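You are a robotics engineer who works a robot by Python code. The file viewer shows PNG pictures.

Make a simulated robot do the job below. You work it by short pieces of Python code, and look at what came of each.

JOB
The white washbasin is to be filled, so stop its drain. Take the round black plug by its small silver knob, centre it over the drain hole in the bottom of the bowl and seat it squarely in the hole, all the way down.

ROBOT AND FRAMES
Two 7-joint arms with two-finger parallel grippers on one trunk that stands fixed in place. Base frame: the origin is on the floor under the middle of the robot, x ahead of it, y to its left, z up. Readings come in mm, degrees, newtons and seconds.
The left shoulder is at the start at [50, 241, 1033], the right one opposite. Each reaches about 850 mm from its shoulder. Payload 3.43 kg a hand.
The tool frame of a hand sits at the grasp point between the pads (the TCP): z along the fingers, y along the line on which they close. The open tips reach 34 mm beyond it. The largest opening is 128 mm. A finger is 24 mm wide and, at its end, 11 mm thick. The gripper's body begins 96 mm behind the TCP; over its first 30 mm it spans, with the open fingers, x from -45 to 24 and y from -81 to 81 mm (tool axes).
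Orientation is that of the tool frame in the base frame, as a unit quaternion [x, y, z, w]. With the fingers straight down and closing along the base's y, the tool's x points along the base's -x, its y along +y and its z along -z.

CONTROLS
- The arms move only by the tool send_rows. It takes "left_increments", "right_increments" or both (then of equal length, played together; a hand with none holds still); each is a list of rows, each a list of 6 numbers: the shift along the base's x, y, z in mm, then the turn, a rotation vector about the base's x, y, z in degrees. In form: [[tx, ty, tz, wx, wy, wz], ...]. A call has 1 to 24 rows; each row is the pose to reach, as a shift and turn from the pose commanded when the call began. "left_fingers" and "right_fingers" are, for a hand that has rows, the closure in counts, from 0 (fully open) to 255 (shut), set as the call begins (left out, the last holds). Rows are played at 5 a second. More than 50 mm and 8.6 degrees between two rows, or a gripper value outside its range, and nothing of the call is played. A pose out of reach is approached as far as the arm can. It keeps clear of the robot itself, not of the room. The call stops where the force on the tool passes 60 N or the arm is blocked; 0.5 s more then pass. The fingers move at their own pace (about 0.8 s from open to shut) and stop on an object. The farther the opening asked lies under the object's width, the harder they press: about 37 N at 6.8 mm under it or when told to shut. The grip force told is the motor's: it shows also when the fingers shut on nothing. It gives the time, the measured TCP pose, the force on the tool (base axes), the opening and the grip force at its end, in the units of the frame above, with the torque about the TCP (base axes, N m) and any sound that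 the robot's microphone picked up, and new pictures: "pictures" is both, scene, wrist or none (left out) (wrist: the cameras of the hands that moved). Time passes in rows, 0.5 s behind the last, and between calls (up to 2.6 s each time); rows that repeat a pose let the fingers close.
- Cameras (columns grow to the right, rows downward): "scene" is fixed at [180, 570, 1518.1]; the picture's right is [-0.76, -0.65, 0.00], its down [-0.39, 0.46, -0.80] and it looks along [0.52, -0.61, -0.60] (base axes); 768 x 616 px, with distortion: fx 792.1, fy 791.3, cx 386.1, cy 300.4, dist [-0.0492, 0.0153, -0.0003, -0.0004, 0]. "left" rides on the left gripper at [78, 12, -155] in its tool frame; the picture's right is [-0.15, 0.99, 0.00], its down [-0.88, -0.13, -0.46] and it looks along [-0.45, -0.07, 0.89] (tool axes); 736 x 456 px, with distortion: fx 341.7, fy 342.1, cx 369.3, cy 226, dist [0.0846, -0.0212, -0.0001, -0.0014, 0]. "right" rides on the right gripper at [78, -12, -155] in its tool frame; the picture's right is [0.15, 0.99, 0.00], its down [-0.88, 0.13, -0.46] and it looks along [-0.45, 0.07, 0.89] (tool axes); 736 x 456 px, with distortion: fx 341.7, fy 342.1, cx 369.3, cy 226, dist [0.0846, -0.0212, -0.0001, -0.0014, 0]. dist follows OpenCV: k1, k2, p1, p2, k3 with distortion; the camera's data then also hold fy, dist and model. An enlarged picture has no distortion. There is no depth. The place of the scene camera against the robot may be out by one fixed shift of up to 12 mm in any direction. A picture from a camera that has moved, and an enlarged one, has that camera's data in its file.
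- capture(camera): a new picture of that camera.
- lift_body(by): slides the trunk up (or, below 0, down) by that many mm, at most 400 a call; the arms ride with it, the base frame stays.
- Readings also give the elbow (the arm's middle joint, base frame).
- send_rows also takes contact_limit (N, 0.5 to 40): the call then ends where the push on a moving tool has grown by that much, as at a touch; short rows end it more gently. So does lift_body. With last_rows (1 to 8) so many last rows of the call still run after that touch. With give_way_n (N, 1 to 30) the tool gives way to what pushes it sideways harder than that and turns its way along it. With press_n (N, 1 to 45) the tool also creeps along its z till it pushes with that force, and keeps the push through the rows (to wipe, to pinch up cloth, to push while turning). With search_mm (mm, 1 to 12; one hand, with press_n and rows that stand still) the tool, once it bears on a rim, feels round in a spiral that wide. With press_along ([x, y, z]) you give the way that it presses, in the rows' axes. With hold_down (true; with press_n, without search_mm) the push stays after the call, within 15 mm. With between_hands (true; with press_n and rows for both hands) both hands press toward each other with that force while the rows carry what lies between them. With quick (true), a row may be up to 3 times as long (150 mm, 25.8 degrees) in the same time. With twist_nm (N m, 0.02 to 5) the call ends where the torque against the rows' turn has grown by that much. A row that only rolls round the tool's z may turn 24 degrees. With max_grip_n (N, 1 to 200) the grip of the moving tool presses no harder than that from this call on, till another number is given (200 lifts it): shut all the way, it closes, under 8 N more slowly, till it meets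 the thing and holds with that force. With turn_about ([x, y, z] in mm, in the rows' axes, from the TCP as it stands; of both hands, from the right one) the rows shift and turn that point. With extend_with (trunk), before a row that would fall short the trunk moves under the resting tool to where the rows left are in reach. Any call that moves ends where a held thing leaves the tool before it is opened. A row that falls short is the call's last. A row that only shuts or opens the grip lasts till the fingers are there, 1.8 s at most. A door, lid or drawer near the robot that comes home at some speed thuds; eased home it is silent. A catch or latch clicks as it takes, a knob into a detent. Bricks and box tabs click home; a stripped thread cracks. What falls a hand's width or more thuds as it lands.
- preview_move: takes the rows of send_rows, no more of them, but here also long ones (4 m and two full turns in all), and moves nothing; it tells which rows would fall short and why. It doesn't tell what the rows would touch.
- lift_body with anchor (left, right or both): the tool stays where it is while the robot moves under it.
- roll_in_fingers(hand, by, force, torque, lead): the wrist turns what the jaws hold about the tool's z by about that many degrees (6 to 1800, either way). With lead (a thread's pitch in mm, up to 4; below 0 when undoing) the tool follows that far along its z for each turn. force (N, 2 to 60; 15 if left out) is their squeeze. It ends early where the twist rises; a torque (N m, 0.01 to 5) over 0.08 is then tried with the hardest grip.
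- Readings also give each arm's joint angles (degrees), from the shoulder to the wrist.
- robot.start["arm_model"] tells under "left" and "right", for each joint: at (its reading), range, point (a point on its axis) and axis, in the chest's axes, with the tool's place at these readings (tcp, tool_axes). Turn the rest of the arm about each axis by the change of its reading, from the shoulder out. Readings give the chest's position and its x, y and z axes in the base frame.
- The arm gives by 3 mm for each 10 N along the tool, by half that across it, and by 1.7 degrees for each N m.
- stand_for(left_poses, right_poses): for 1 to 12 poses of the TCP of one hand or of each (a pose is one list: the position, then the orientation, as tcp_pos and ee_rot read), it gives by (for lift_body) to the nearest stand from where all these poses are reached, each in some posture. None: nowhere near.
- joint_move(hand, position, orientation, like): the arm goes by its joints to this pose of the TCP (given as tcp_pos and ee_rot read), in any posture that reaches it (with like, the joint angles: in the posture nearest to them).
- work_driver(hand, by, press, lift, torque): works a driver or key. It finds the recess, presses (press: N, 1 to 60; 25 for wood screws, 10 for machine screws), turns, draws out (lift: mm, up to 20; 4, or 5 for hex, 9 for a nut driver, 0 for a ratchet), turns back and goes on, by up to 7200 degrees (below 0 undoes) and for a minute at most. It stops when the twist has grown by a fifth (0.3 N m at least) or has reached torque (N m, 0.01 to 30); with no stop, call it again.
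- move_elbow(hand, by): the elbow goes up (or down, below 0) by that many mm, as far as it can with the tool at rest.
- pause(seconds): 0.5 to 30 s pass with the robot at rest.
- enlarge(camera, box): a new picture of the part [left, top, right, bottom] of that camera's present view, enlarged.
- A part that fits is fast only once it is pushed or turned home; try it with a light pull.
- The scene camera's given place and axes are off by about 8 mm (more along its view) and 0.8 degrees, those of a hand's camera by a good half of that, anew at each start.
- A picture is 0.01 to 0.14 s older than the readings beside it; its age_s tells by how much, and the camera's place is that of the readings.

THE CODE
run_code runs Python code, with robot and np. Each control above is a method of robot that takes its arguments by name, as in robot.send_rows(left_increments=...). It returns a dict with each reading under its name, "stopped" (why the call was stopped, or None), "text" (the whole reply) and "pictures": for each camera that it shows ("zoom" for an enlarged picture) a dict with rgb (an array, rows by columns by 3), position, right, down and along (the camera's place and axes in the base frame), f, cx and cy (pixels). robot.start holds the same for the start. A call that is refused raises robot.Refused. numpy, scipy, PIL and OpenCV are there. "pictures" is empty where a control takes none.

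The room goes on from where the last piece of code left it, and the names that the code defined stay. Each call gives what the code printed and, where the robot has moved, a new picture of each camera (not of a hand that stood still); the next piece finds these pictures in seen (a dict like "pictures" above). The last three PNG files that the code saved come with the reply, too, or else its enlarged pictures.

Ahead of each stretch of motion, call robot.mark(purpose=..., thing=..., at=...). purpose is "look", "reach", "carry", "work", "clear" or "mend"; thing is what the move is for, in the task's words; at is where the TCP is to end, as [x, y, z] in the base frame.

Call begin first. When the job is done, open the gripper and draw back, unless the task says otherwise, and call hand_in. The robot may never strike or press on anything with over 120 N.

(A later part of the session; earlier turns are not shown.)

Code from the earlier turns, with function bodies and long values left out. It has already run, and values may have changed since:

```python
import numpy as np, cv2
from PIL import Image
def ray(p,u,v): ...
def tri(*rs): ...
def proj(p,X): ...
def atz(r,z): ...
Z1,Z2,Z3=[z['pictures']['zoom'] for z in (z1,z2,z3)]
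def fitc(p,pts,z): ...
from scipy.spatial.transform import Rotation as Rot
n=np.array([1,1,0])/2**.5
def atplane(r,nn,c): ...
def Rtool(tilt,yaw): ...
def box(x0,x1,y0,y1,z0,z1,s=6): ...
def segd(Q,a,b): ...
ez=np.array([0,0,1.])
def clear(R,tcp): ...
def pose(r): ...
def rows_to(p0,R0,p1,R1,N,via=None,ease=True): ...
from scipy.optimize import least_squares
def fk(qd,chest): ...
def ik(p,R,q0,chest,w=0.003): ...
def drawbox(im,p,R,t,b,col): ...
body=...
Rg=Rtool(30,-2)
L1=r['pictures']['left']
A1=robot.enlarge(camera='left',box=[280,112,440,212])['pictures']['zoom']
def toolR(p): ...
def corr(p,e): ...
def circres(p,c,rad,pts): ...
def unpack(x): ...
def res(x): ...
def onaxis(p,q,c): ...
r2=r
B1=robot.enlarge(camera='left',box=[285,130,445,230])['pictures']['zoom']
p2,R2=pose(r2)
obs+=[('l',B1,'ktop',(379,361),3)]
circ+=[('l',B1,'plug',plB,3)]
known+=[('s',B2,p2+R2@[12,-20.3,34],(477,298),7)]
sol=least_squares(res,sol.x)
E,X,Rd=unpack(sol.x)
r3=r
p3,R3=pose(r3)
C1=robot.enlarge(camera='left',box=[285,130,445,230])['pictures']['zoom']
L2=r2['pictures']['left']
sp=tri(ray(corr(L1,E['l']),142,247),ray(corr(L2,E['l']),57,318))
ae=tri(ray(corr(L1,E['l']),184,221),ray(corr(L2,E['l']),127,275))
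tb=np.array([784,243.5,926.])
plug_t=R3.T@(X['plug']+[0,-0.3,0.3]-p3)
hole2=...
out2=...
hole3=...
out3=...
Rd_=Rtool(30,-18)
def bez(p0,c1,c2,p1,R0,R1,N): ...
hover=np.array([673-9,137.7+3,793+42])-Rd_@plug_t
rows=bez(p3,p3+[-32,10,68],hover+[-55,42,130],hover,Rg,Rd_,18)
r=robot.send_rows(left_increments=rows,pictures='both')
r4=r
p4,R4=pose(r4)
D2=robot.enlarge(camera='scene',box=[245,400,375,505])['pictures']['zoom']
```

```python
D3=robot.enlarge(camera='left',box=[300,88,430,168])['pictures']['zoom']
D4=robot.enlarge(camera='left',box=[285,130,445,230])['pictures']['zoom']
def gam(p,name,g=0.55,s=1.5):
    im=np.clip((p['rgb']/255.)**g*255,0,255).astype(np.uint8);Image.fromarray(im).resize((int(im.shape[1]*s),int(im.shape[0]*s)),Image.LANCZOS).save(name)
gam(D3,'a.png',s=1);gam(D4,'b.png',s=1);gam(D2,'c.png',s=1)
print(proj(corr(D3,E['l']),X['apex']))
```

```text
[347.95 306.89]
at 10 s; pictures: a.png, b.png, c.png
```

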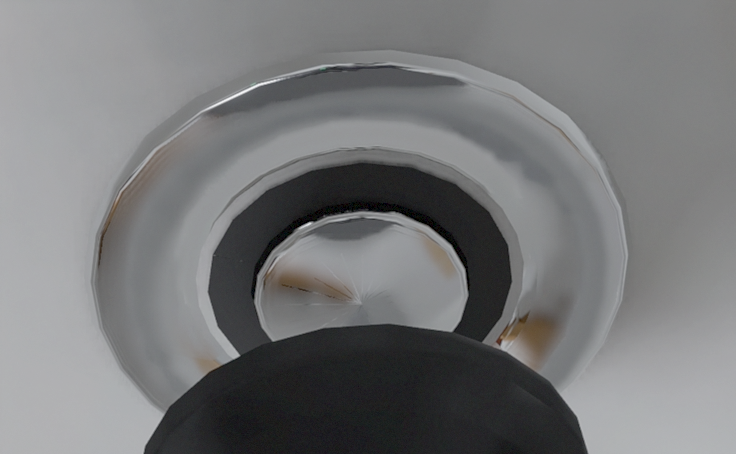

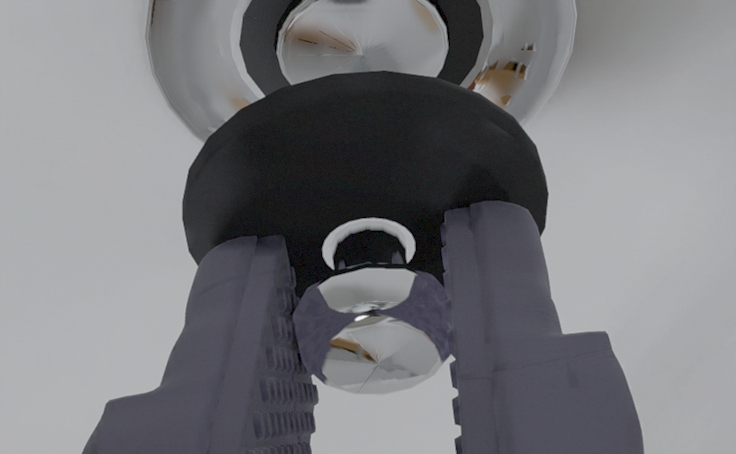

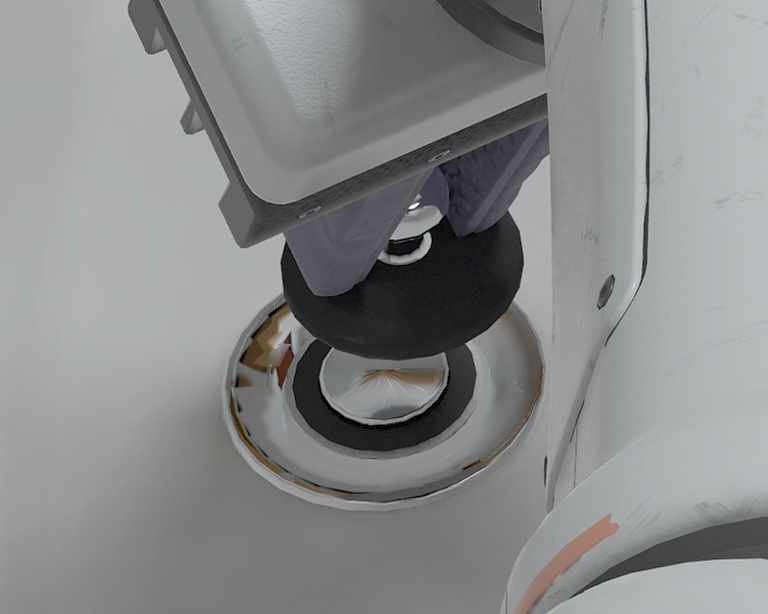

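```python
holeD=[(239,354),(217,325),(208,290),(214,254),(235,220),(268,192),(312,172),(360,163),(410,166),(455,182),(489,209),(507,243),(511,279),(501,314)]
plD4=[(183,222),(188,180),(208,140),(243,108),(288,85),(335,74),(385,70),(435,77),(480,94),(516,119),(538,150),(548,188),(546,225),(192,257)]
plD2=[(280,265),(285,298),(303,326),(335,348),(378,359),(423,358),(465,343),(498,318),(518,287),(524,255),(517,225)]
obs2=obs+[('l',D3,'apex',(361,302),3)]
circ2=circ+[('s',Z2,'hole',hole2,3),('l',Z3,'hole',hole3,3),('l',D3,'hole',holeD,3),('l',D4,'held',plD4,3),('s',D2,'held',plD2,3)]
def res2(x):
    E,X,Rd=unpack(x);o=[]
    X['hole']=np.r_[x[18:20],x[29]];Rd['hole']=x[30];X['held']=x[31:34];Rd['held']=Rd['plug']
    def cam(c,p):
        q=corr(p,E[c])
        if c=='l':
            k=int(np.argmin([np.linalg.norm(p['position']-a['position']) for a in (Z3,A1,B1,D3)]))
            q=corr(q,x[34+6*k:40+6*k])
        return q
    for c,p,k,q,s in obs2:o+=list((proj(cam(c,p),X[k])-q)/s)
    for c,p,Y,q,s in known:o+=list((proj(corr(p,E[c]),Y)-q)/s)
    for c,p,k,pts,s in circ2:o+=list(circres(cam(c,p),X[k],Rd[k],pts)/s)
    o+=list((p4+R4@R3.T@(X['plug']+[0,-.3,.3]-p3)-X['held'])/1.0)
    o+=list(x[34:]/np.tile([.6,.6,.6,.1,.1,.1],4))
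    o+=list(E['s']/[7,7,9,.5,.5,.5])+list(E['l']/[2.5,2.5,3.5,.3,.3,.3])+list(E['r']/[2.5,2.5,3.5,.3,.3,.3])
    return np.array(o)
s2=least_squares(res2,np.r_[sol.x,791,19,p4+R4@plug_t,np.zeros(24)]);x=s2.x
E2,X2,_=unpack(x);print(E2,X2,x[27],x[29:34],x[34:].reshape(4,6),np.sqrt(np.mean(s2.fun**2)))
hole=np.r_[x[18:20],x[29]];held=x[31:34];print('offset',hole-held)
Cv=np.linalg.inv(s2.jac.T@s2.jac);print([np.sqrt(Cv[a,a]+Cv[b,b]-2*Cv[a,b]) for a,b in((18,31),(19,32),(29,33))])
print('tilt',R4@R3.T@ez)
print(clear(R4,p4+hole-held))
```

```text
{'s': array([ -1.19, -10.08,  12.08,  -0.57,  -0.38,  -0.03]), 'l': array([ 1.92,  1.44,  0.12,  0.43, -0.33,  0.11]), 'r': array([ 5.78, -2.24, -0.61,  0.05,  0.1 ,  0.09])} {'apex': array([674.31, 138.51, 793.07]), 'ov': array([753.43, 216.62, 882.92]), 'plug': array([738.97, 277.98, 930.13]), 'ktop': array([738.97, 277.98, 954.37])} 24.67789663383762 [789.98  18.9  663.04 141.29 835.29] [[ 0.12  0.42 -0.31 -0.14 -0.01 -0.1 ]
 [ 0.16 -0.04 -0.24  0.08 -0.01  0.1 ]
 [ 0.54 -0.01  0.56  0.07  0.04  0.  ]
 [-0.59 -0.2  -0.3   0.03 -0.04  0.01]] 0.7580422729156012
offset [ 11.27  -2.78 -45.31]
[np.float64(0.8880147072009045), np.float64(0.5207348884828766), np.float64(1.0708918925368924)]
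tilt [ 0. -0.  1.]
{'wall': 182, 'tap': 104, 'lever': 110, 'spout': 50, 'rim': 25}
at 10 s; pictures: none, as the robot has not moved
```

```python
held_t=R4.T@(held-p4)
tgt=hole+[0,0,15]-Rd_@held_t
robot.mark(purpose='carry',thing='black plug',at=[float(v) for v in tgt])
c4=(p4+hover)/2
r=robot.send_rows(left_increments=rows_to(c4,Rd_,tgt,Rd_,6,via=tgt+[0,0,16]),pictures='both')
print(r['text'],tgt);r5=r;p5,R5=pose(r5)
F1=robot.enlarge(camera='left',box=[285,110,445,210])['pictures']['zoom']
F2=robot.enlarge(camera='scene',box=[255,420,365,510])['pictures']['zoom']
gam(F1,'a.png',s=1);gam(F2,'b.png',s=1)
print(p5+R5@held_t-hole)
```

```text
time: 11.9
left_tcp_pos: [664.0, 141.7, 847.0]
left_ee_rot: [0.15, 0.954, -0.04, 0.255]
left_wrist_force: [-0.4, -0.5, -1.1]
left_moment: [-0.02, 0.01, 0.01]
left_width: 18.9
left_grasp_force: 37.4
left_joint angles: [102.3, 28.6, -106.9, 76.0, -92.7, 56.1, -147.1]
left_elbow: [326.1, 373.9, 1089.8]
right_tcp_pos: [368.9, -47.8, 1183.2]
right_ee_rot: [0.001, 1.0, 0.0, 0.0]
right_wrist_force: [-0.4, 0.4, 0.1]
right_moment: [0.01, -0.01, 0.02]
right_width: 127.9
right_grasp_force: 0.0
right_joint angles: [142.4, 10.9, -93.8, 65.2, -43.1, 115.1, -116.4]
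right_elbow: [238.1, -279.5, 1277.3]
left joints allow a turn about the tool's z of: [20.0, -320.0]
trunk travel left (down, up): [-205.0, 197.0]
chest position: [-0.7, -0.1, 1031.9]
chest axes: [[1.0, 0.0, -0.0001], [0.0, 1.0, 0.0], [0.0001, 0.0, 1.0]] [663.14 140.46 847.78]
[ 0.82  1.29 14.21]
at 12 s; pictures: scene, left, a.png, b.png
```

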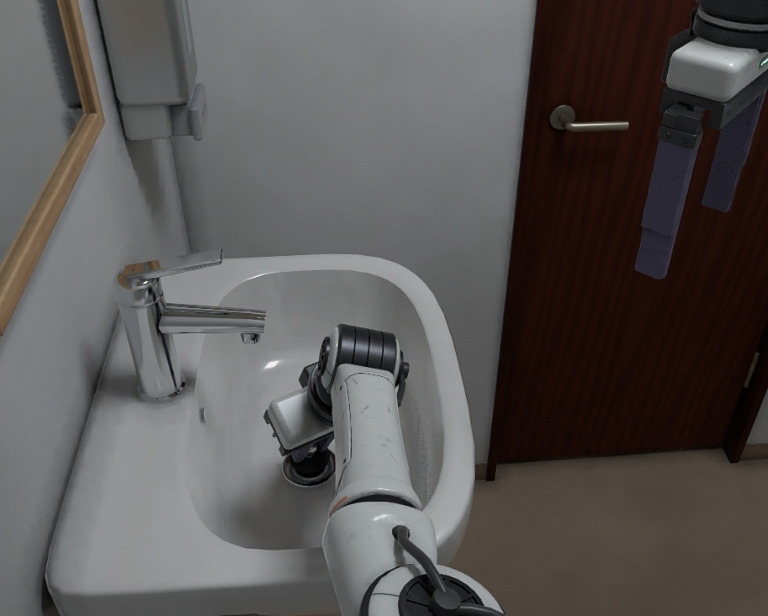

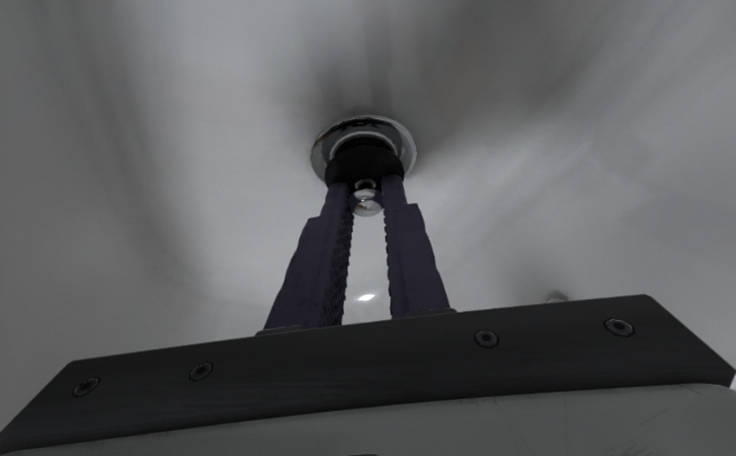

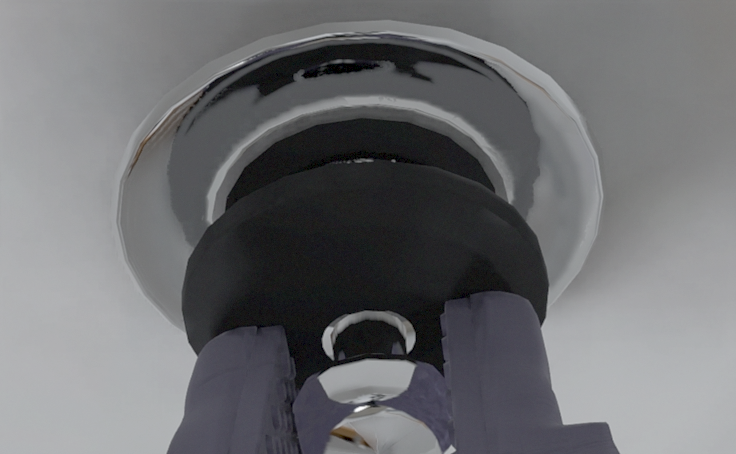

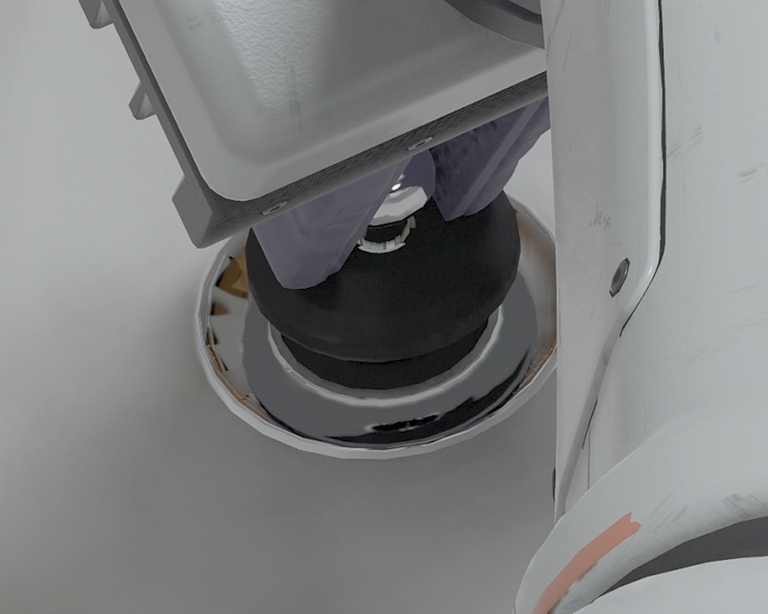

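```python
hF1=[(226,205),(232,182),(254,155),(283,135),(320,122),(362,119),(402,121),(440,133),(472,154),(492,182)]
pF1=[(182,302),(188,262),(207,226),(242,196),(287,174),(335,164),(385,161),(435,167),(480,183),(515,207),(538,238),(549,280),(546,312),(190,342)]
pF2=[(245,255),(251,293),(272,326),(308,350),(355,362),(405,360),(452,343),(490,315),(513,281),(520,245),(513,210)]
def rr(x):
    s_=corr(F2,E2['s']);l_=corr(F1,E2['l'])
    return np.r_[circres(s_,x[:3],18.9,hole2),circres(l_,x[:3],18.9,hF1),circres(s_,x[3:],24.68,pF2),circres(l_,x[3:],24.68,pF1)]
s3=least_squares(rr,np.r_[hole,hole+[0,0,14]]);print(s3.x,s3.x[3:]-s3.x[:3],s3.fun.std())
```

```text
[678.87 134.38 782.7  676.78 135.23 799.69] [-2.09  0.86 16.99] 2.4130314618189437
at 12 s; pictures: none, as the robot has not moved
```

```python
for p_,pts,e,z in ((F2,pF2,'s',hole[2]+14.2),(F2,hole2,'s',hole[2]),(F1,pF1,'l',hole[2]+14.2),(F1,hF1,'l',hole[2])):print(fitc(corr(p_,E2[e]),pts,z))
robot.mark(purpose='carry',thing='black plug into the drain hole',at=[float(v) for v in p5+[-.4,-.6,-13]])
rows=[[-0.4*min(1,i/2),-0.6*min(1,i/2),-2.0*i,0,0,0] for i in range(1,10)]
r=robot.send_rows(left_increments=rows,contact_limit=5,pictures='both')
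print(r['text']);r6=r;p6,R6=pose(r6)
G1=robot.enlarge(camera='left',box=[285,110,445,210])['pictures']['zoom']
G2=robot.enlarge(camera='scene',box=[255,420,365,510])['pictures']['zoom']
gam(G1,'a.png',s=1);gam(G2,'b.png',s=1)
print(p6+R6@held_t-hole)
```

```text
[673.7 138.5 804.2  48.3   0.2]
[674.4 138.6 790.   37.7   0.2]
[672.6 136.7 804.2  49.    0.2]
[672.9 136.8 790.   37.8   0.2]
time: 14.5
left_tcp_pos: [662.7, 140.9, 833.1]
left_ee_rot: [0.15, 0.954, -0.039, 0.256]
left_wrist_force: [-1.2, -0.1, -0.1]
left_moment: [0.0, -0.03, -0.01]
left_width: 18.9
left_grasp_force: 36.8
left_joint angles: [101.0, 28.6, -107.3, 76.2, -93.9, 54.9, -146.4]
left_elbow: [325.3, 373.6, 1078.7]
right_tcp_pos: [368.9, -47.9, 1183.2]
right_ee_rot: [0.001, 1.0, 0.0, 0.0]
right_wrist_force: [-0.4, 0.2, 0.6]
right_moment: [-0.03, 0.0, 0.03]
right_width: 127.9
right_grasp_force: 0.0
right_joint angles: [142.4, 10.9, -93.8, 65.2, -43.1, 115.2, -116.4]
right_elbow: [238.1, -279.5, 1277.3]
left joints allow a turn about the tool's z of: [20.0, -320.0]
trunk travel left (down, up): [-205.0, 196.0]
chest position: [-0.8, -0.1, 1031.9]
chest axes: [[1.0, 0.0, 0.0], [0.0, 1.0, 0.0], [0.0, 0.0, 1.0]]
stopped in row 9 (left hand): the force on the tool changed by as much as was asked; the commanded pose now lies on the row's line, as far along as the tool got
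[-0.39  0.56  0.33]
at 14 s; pictures: scene, left, a.png, b.png
```

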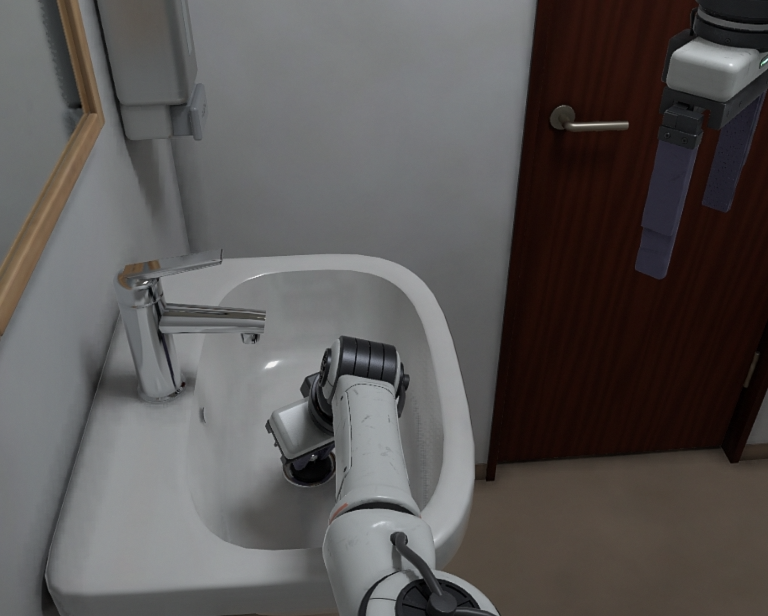

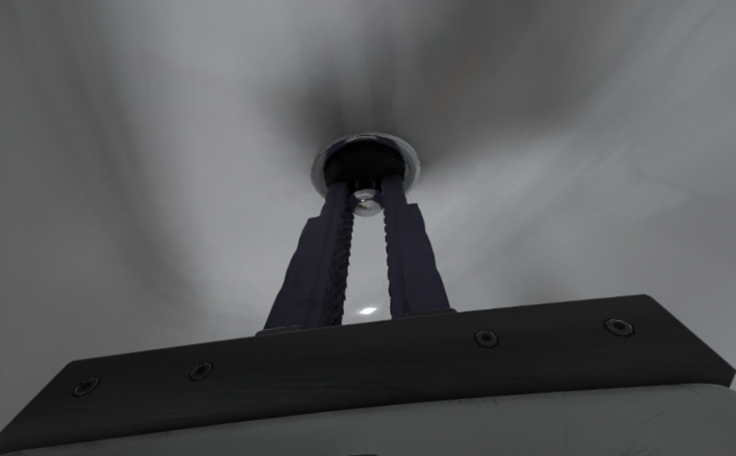

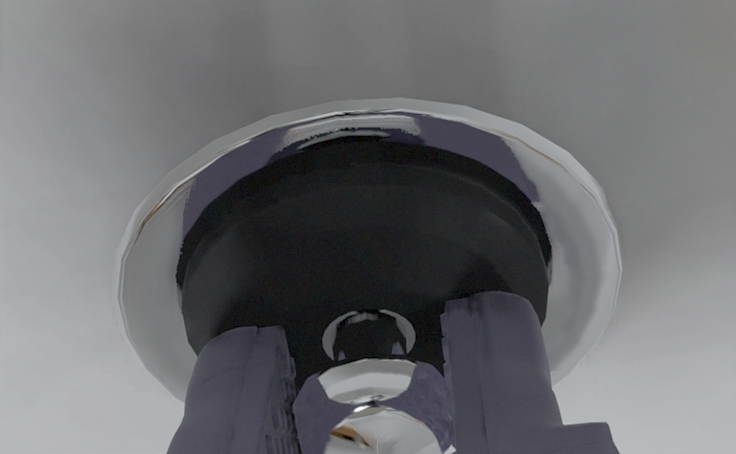

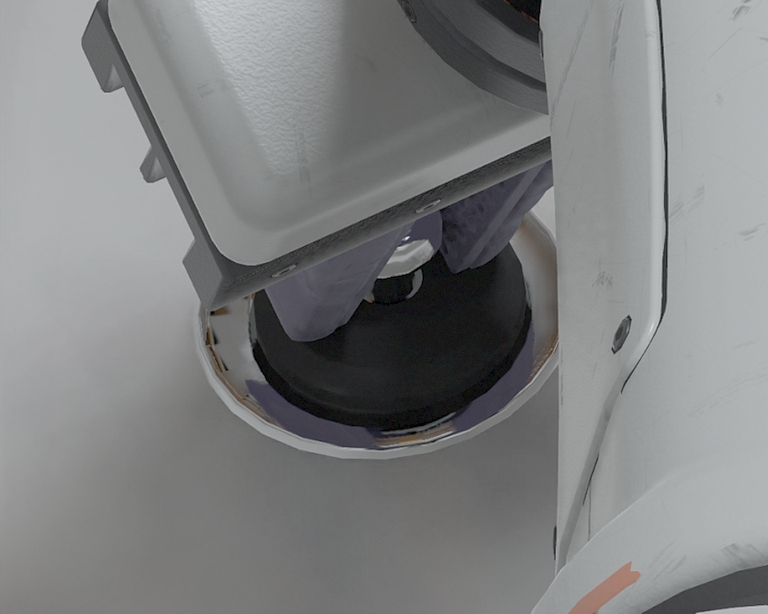

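```python
pG2=[(253,310),(259,347),(280,380),(315,403),(362,415),(412,413),(459,396),(497,368),(520,334),(526,298),(519,263)]
oG1=[(121,305),(124,258),(145,212),(185,170),(245,135),(315,115),(390,110),(465,120),(530,143),(580,178),(610,225),(620,272),(612,318),(585,362),(135,350),(165,390)]
for z in (790,792,794):
    print(fitc(corr(G2,E2['s']),pG2,z),fitc(corr(G2,E2['s']),out2,z),'|',fitc(corr(G1,E2['l']),pF1,z),fitc(corr(G1,E2['l']),oG1,z))
def crop(p,name,b,s,g=0.45):
    im=np.clip((p['rgb']/255.)**g*255,0,255).astype(np.uint8)[b[1]:b[3],b[0]:b[2]];Image.fromarray(im).resize((int(im.shape[1]*s),int(im.shape[0]*s)),Image.LANCZOS).save(name)
crop(G2,'a.png',(180,180,580,480),3);crop(G1,'b.png',(100,80,640,440),2)
```

```text
[673.6 138.1 790.   48.4   0.1] [674.9 138.  790.   66.1   0.3] | [675.7 136.2 790.   49.4   0.2] [676.8 136.6 790.   66.9   0.3]
[672.3 139.2 792.   48.3   0.1] [673.6 139.2 792.   66.    0.3] | [673.6 137.1 792.   48.7   0.2] [674.7 137.4 792.   66.    0.3]
[671.  140.4 794.   48.1   0.1] [672.2 140.3 794.   65.8   0.3] | [671.6 138.  794.   48.    0.2] [672.6 138.3 794.   65.    0.2]
at 14 s; pictures: a.png, b.png
```

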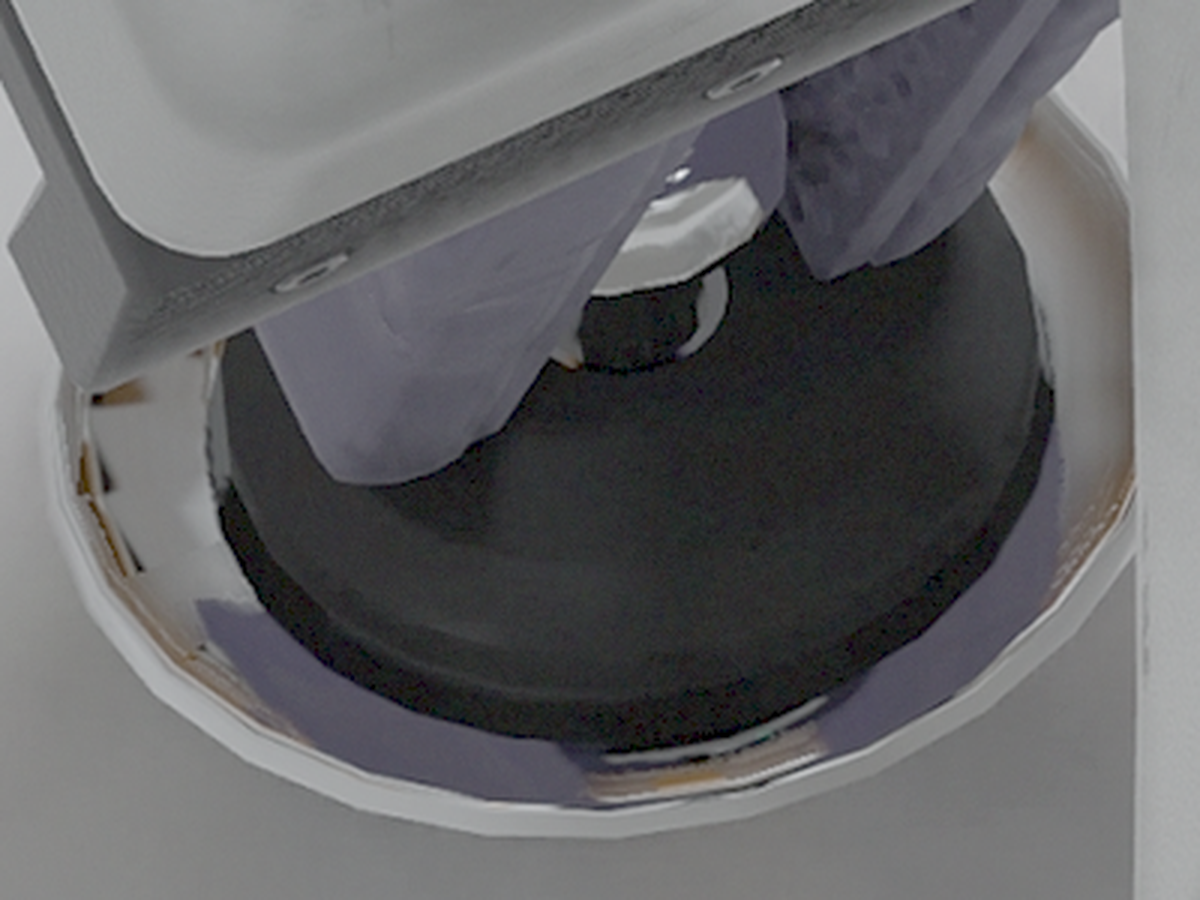

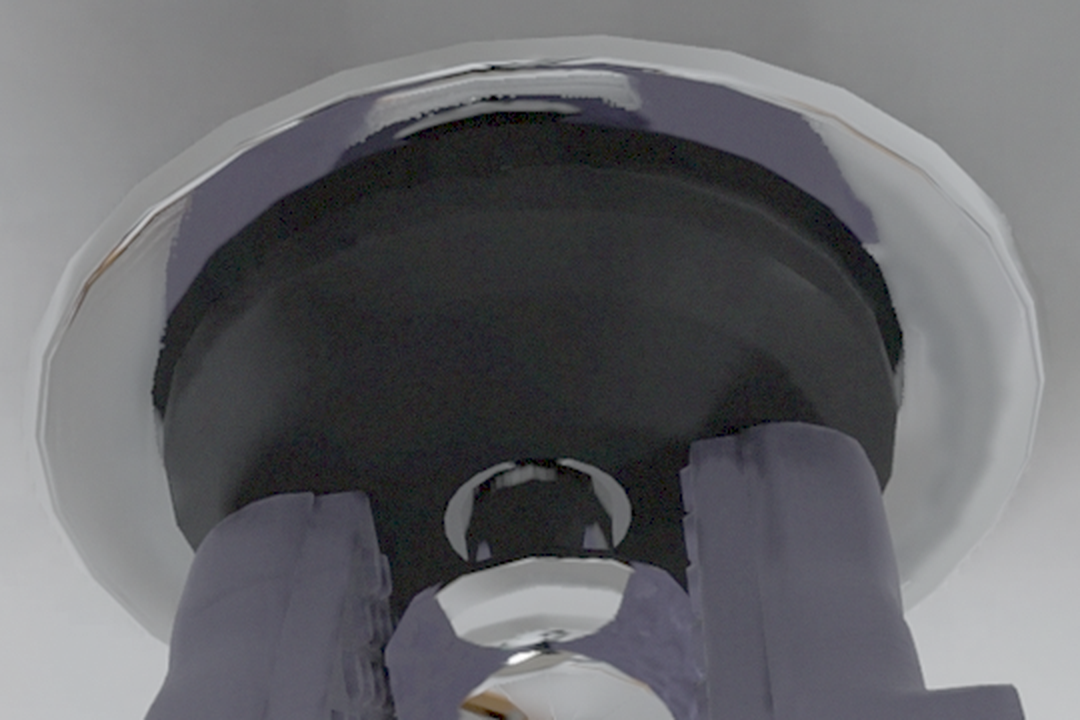

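```python
robot.mark(purpose='work',thing='black plug, pressed home in the drain hole',at=[float(v) for v in p6+[.5,.5,-1]])
r=robot.send_rows(left_increments=[[0.5,0.5,0,0,0,0]]*7,press_n=15,press_along=[0,0,-1],pictures='both')
print(r['text']);r7=r;p7,R7=pose(r7)
H1=robot.enlarge(camera='left',box=[285,110,445,210])['pictures']['zoom']
H2=robot.enlarge(camera='scene',box=[255,420,365,510])['pictures']['zoom']
crop(H2,'a.png',(180,180,580,480),3);crop(H1,'b.png',(100,80,640,440),2)
print(p7+R7@held_t-hole)
```

```text
time: 16.1
left_tcp_pos: [662.7, 140.8, 832.9]
left_ee_rot: [0.15, 0.953, -0.04, 0.26]
left_wrist_force: [-2.8, 1.7, 14.3]
left_mean force: [-3.05, 2.03, 13.62]
left_moment: [0.07, 0.08, -0.02]
left_width: 18.9
left_grasp_force: 37.1
left_joint angles: [100.8, 28.7, -107.3, 76.4, -94.5, 54.4, -146.0]
left_elbow: [323.8, 370.5, 1080.5]
right_tcp_pos: [369.2, -48.6, 1181.4]
right_ee_rot: [0.001, 1.0, 0.001, 0.001]
right_wrist_force: [-0.1, -0.3, 0.5]
right_mean force: [-0.15, -0.03, -0.26]
right_moment: [-0.01, 0.02, 0.0]
right_width: 127.9
right_grasp_force: 0.1
right_joint angles: [142.4, 10.9, -93.8, 65.2, -43.1, 115.1, -116.4]
right_elbow: [238.1, -279.5, 1277.3]
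left joints allow a turn about the tool's z of: [20.0, -320.0]
trunk travel left (down, up): [-205.0, 196.0]
chest position: [-2.2, -0.4, 1034.1]
chest axes: [[1.0, 0.0, 0.0018], [0.0, 1.0, 0.0002], [-0.0018, -0.0002, 1.0]]
[-0.05  0.32  0.23]
at 16 s; pictures: scene, a.png, b.png
```

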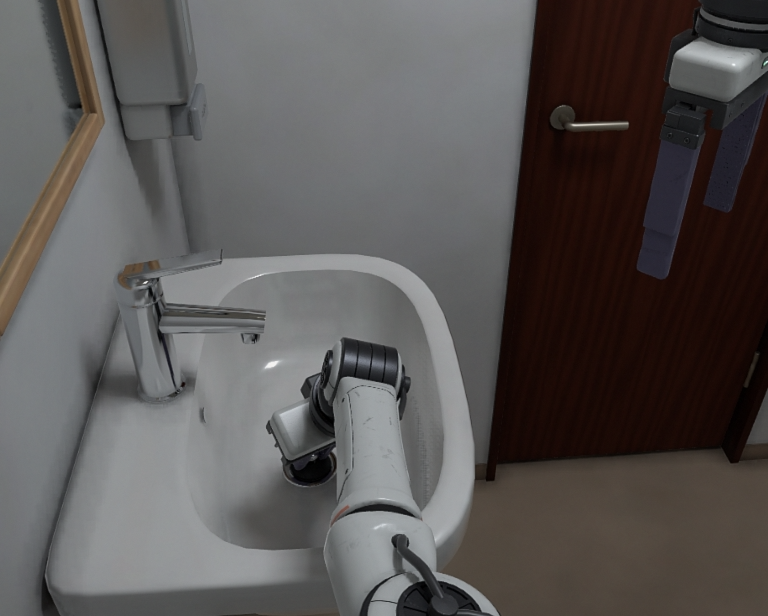

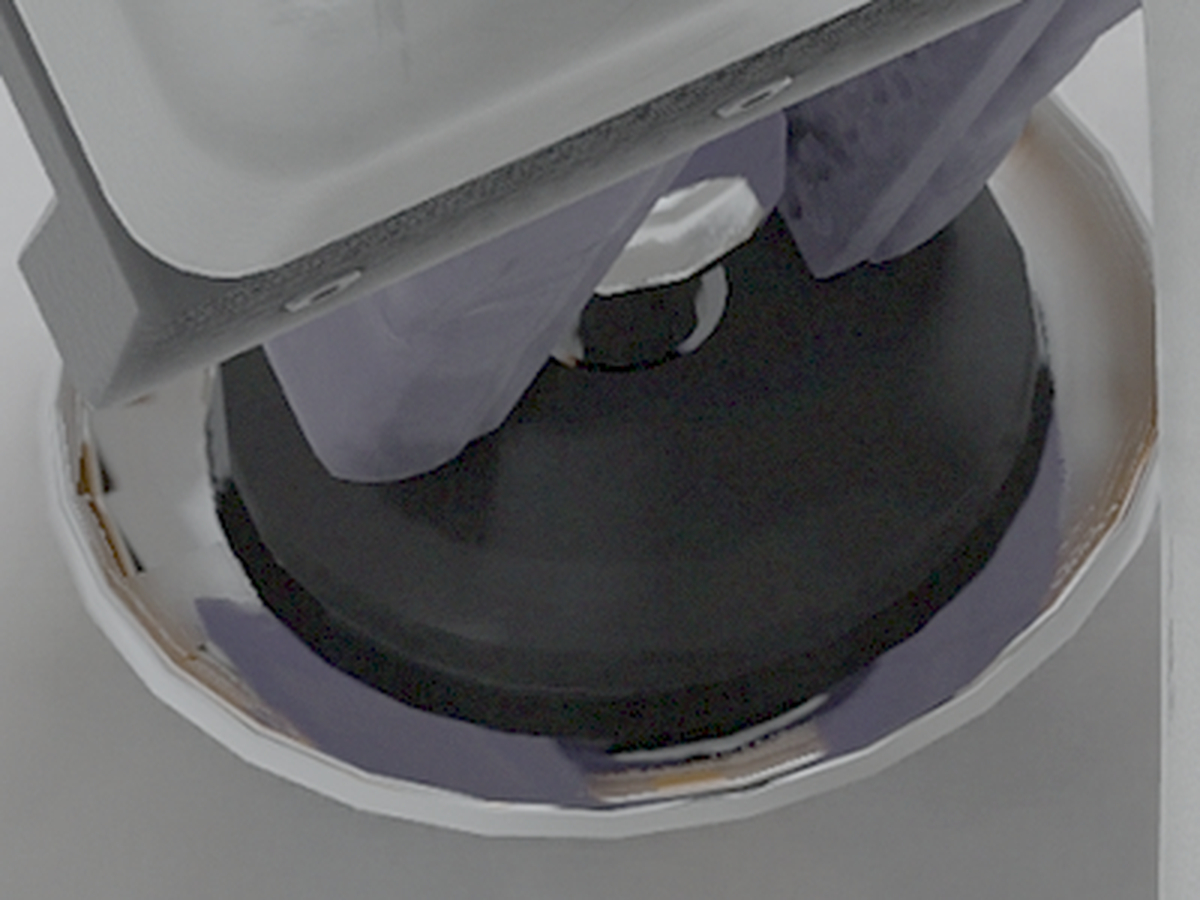

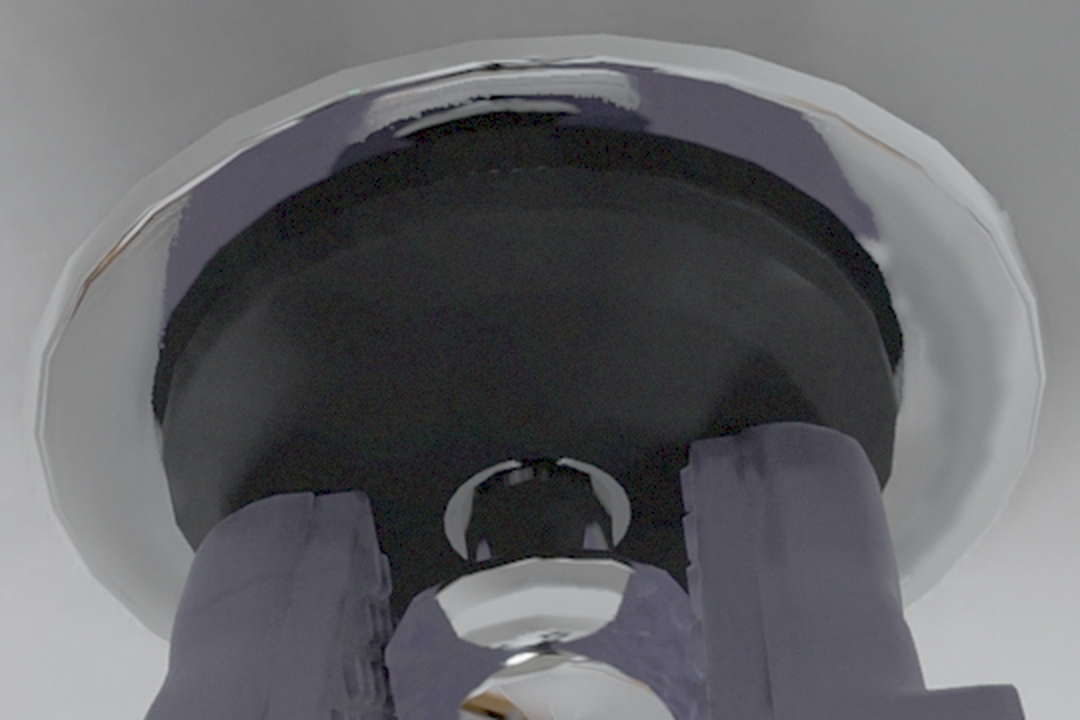

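```python
c=robot.capture(camera='left');print(c['text'],c['pictures']['left']['position'],r7['pictures'].get('left',{}).get('position'),G1['position'],H1['position'])
r=robot.pause(seconds=0.5);print(r['text']);r8=r;p8,R8=pose(r8)
```

```text
taken [527.6 196.7 928.8] [527.6 196.7 928.8] [528.8 196.3 930. ] [527.6 196.7 928.8]
time: 16.6
left_tcp_pos: [662.8, 140.8, 832.9]
left_ee_rot: [0.15, 0.953, -0.04, 0.26]
left_wrist_force: [-2.9, 1.8, 15.1]
left_mean force: [-1.62, 1.97, 13.87]
left_moment: [0.02, 0.11, 0.01]
left_width: 18.9
left_grasp_force: 37.1
left_joint angles: [100.8, 28.7, -107.3, 76.4, -94.5, 54.3, -146.0]
left_elbow: [323.8, 370.5, 1080.5]
right_tcp_pos: [369.2, -48.5, 1181.4]
right_ee_rot: [0.001, 1.0, 0.001, 0.001]
right_wrist_force: [-0.3, 0.2, 0.0]
right_mean force: [-0.14, -0.16, -0.2]
right_moment: [0.01, 0.0, -0.03]
right_width: 127.9
right_grasp_force: 0.0
right_joint angles: [142.4, 10.9, -93.8, 65.2, -43.1, 115.1, -116.4]
right_elbow: [238.1, -279.5, 1277.3]
trunk travel left (down, up): [-205.0, 196.0]
chest position: [-2.2, -0.4, 1034.1]
chest axes: [[1.0, 0.0, 0.0017], [0.0, 1.0, 0.0002], [-0.0017, -0.0002, 1.0]]
at 17 s; pictures: scene
```

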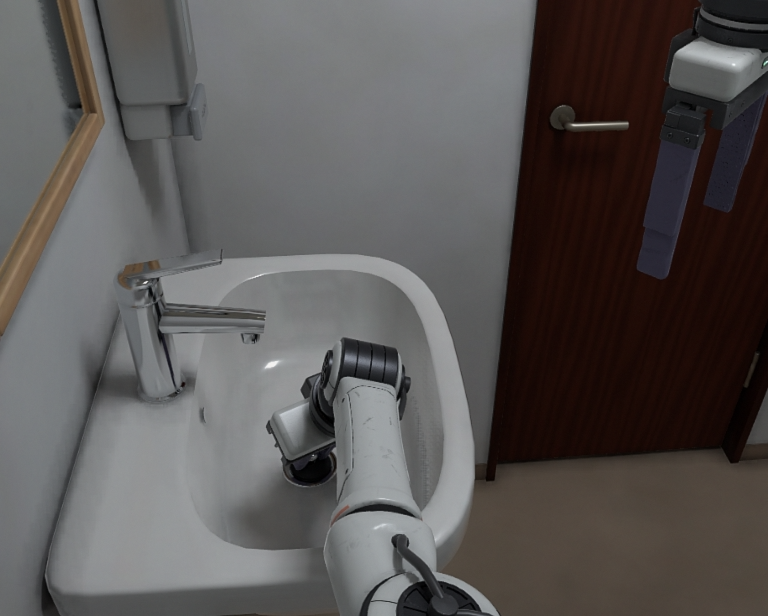

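```python
robot.mark(purpose='clear',thing='black plug',at=[float(v) for v in p8+[0,0,.3]])
r=robot.send_rows(left_increments=[[-0.2,0.1,2.2,0,0,0],[-0.4,0.2,4.2,0,0,0]])
print(r['text']);r9=r;p9,R9=pose(r9)
```

```text
time: 17.2
left_tcp_pos: [662.9, 140.8, 833.0]
left_ee_rot: [0.15, 0.953, -0.04, 0.26]
left_wrist_force: [0.9, 1.0, 8.4]
left_moment: [0.01, -0.02, -0.01]
left_width: 18.9
left_grasp_force: 36.7
left_joint angles: [100.9, 28.8, -107.3, 76.5, -94.5, 54.4, -146.0]
left_elbow: [328.8, 372.2, 1076.7]
right_tcp_pos: [367.5, -48.5, 1181.3]
right_ee_rot: [0.001, 1.0, 0.0, 0.001]
right_wrist_force: [-0.3, 0.3, 0.2]
right_moment: [0.01, 0.03, 0.01]
right_width: 127.9
right_grasp_force: 0.1
right_joint angles: [142.4, 10.8, -93.8, 65.1, -43.1, 115.2, -116.4]
right_elbow: [238.1, -279.5, 1277.3]
left joints allow a turn about the tool's z of: [20.0, -320.0]
trunk travel left (down, up): [-205.0, 196.0]
chest position: [0.1, 0.1, 1033.1]
chest axes: [[1.0, 0.0, 0.0009], [0.0, 1.0, 0.0002], [-0.0009, -0.0002, 1.0]]
at 17 s; pictures: scene
```

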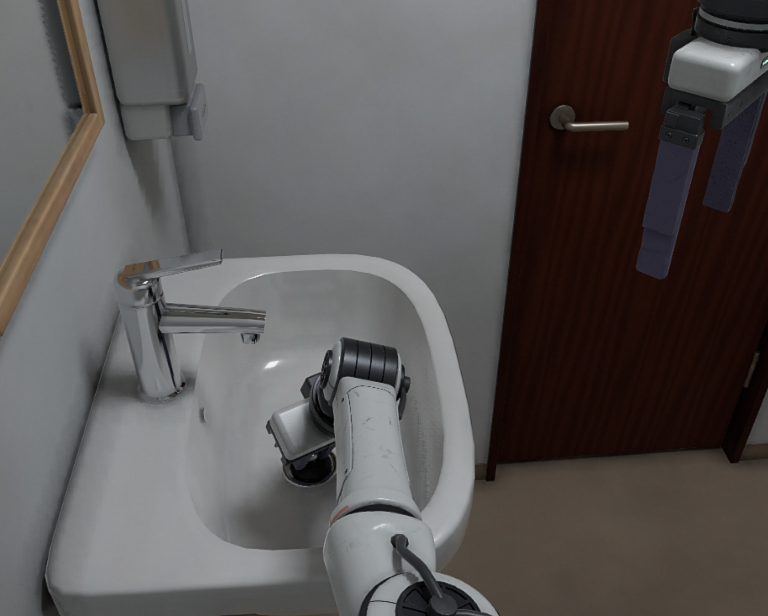

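```python
back=-Rd_[:,2]*200+np.array([-10,-15,0])
rows=[[-0.3,0.3,4.6,0,0,0]]*3
for i in range(1,11):
    t=i/10;s=t*t*(3-2*t);rows.append([float(v) for v in np.array([-0.3,0.3,4.6])+back*s]+[0,0,0])
print([clear(Rd_,p9+w[:3]) for w in rows[3::3]]);print(robot.preview_move(left_increments=rows)['text'])
robot.mark(purpose='clear',thing='black plug',at=[float(v) for v in p9+back])
r=robot.send_rows(left_increments=rows,left_fingers=115,pictures='both')
print(r['text']);r10=r
L=r['pictures']['left'];uv=proj(corr(L,E2['l']),hole+[0,0,6]);print(uv)
J1=robot.enlarge(camera='left',box=[int(uv[0]-58),int(uv[1]-36),int(uv[0]+58),int(uv[1]+36)])['pictures']['zoom']
J2=robot.enlarge(camera='scene',box=[255,420,365,510])['pictures']['zoom']
J3=robot.enlarge(camera='right',box=[390,253,490,315])['pictures']['zoom']
gam(J1,'a.png',s=1.5);gam(J2,'b.png',s=1.5);gam(J3,'c.png',s=1.5)
```

```text
[{'wall': 183, 'tap': 107, 'lever': 108, 'spout': 49, 'rim': 27}, {'wall': 204, 'tap': 126, 'lever': 109, 'spout': 59, 'rim': 54}, {'wall': 231, 'tap': 157, 'lever': 126, 'spout': 85, 'rim': 63}, {'wall': 245, 'tap': 177, 'lever': 146, 'spout': 90, 'rim': 73}]
every row is in reach
time: 20.3
left_tcp_pos: [555.2, 156.5, 1004.6]
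left_ee_rot: [0.15, 0.954, -0.039, 0.255]
left_wrist_force: [-0.6, -1.0, 0.6]
left_moment: [-0.02, 0.02, 0.01]
left_width: 70.1
left_grasp_force: 0.1
left_joint angles: [121.2, 40.7, -99.6, 96.8, -83.9, 74.5, -140.9]
left_elbow: [264.9, 429.8, 1160.8]
right_tcp_pos: [370.4, -48.1, 1181.5]
right_ee_rot: [0.001, 1.0, 0.0, 0.0]
right_wrist_force: [1.0, -1.0, 0.2]
right_moment: [0.0, 0.04, -0.01]
right_width: 127.9
right_grasp_force: 0.0
right_joint angles: [142.4, 10.9, -93.8, 65.4, -43.1, 115.0, -116.4]
right_elbow: [238.1, -279.5, 1277.3]
left joints allow a turn about the tool's z of: [30.0, -330.0]
trunk travel left (down, up): [-205.0, 196.0]
chest position: [0.2, -0.0, 1033.6]
chest axes: [[1.0, 0.0, 0.0], [0.0, 1.0, 0.0], [0.0, 0.0, 1.0]]
[385.71 123.41]
at 20 s; pictures: scene, left, a.png, b.png, c.png
```

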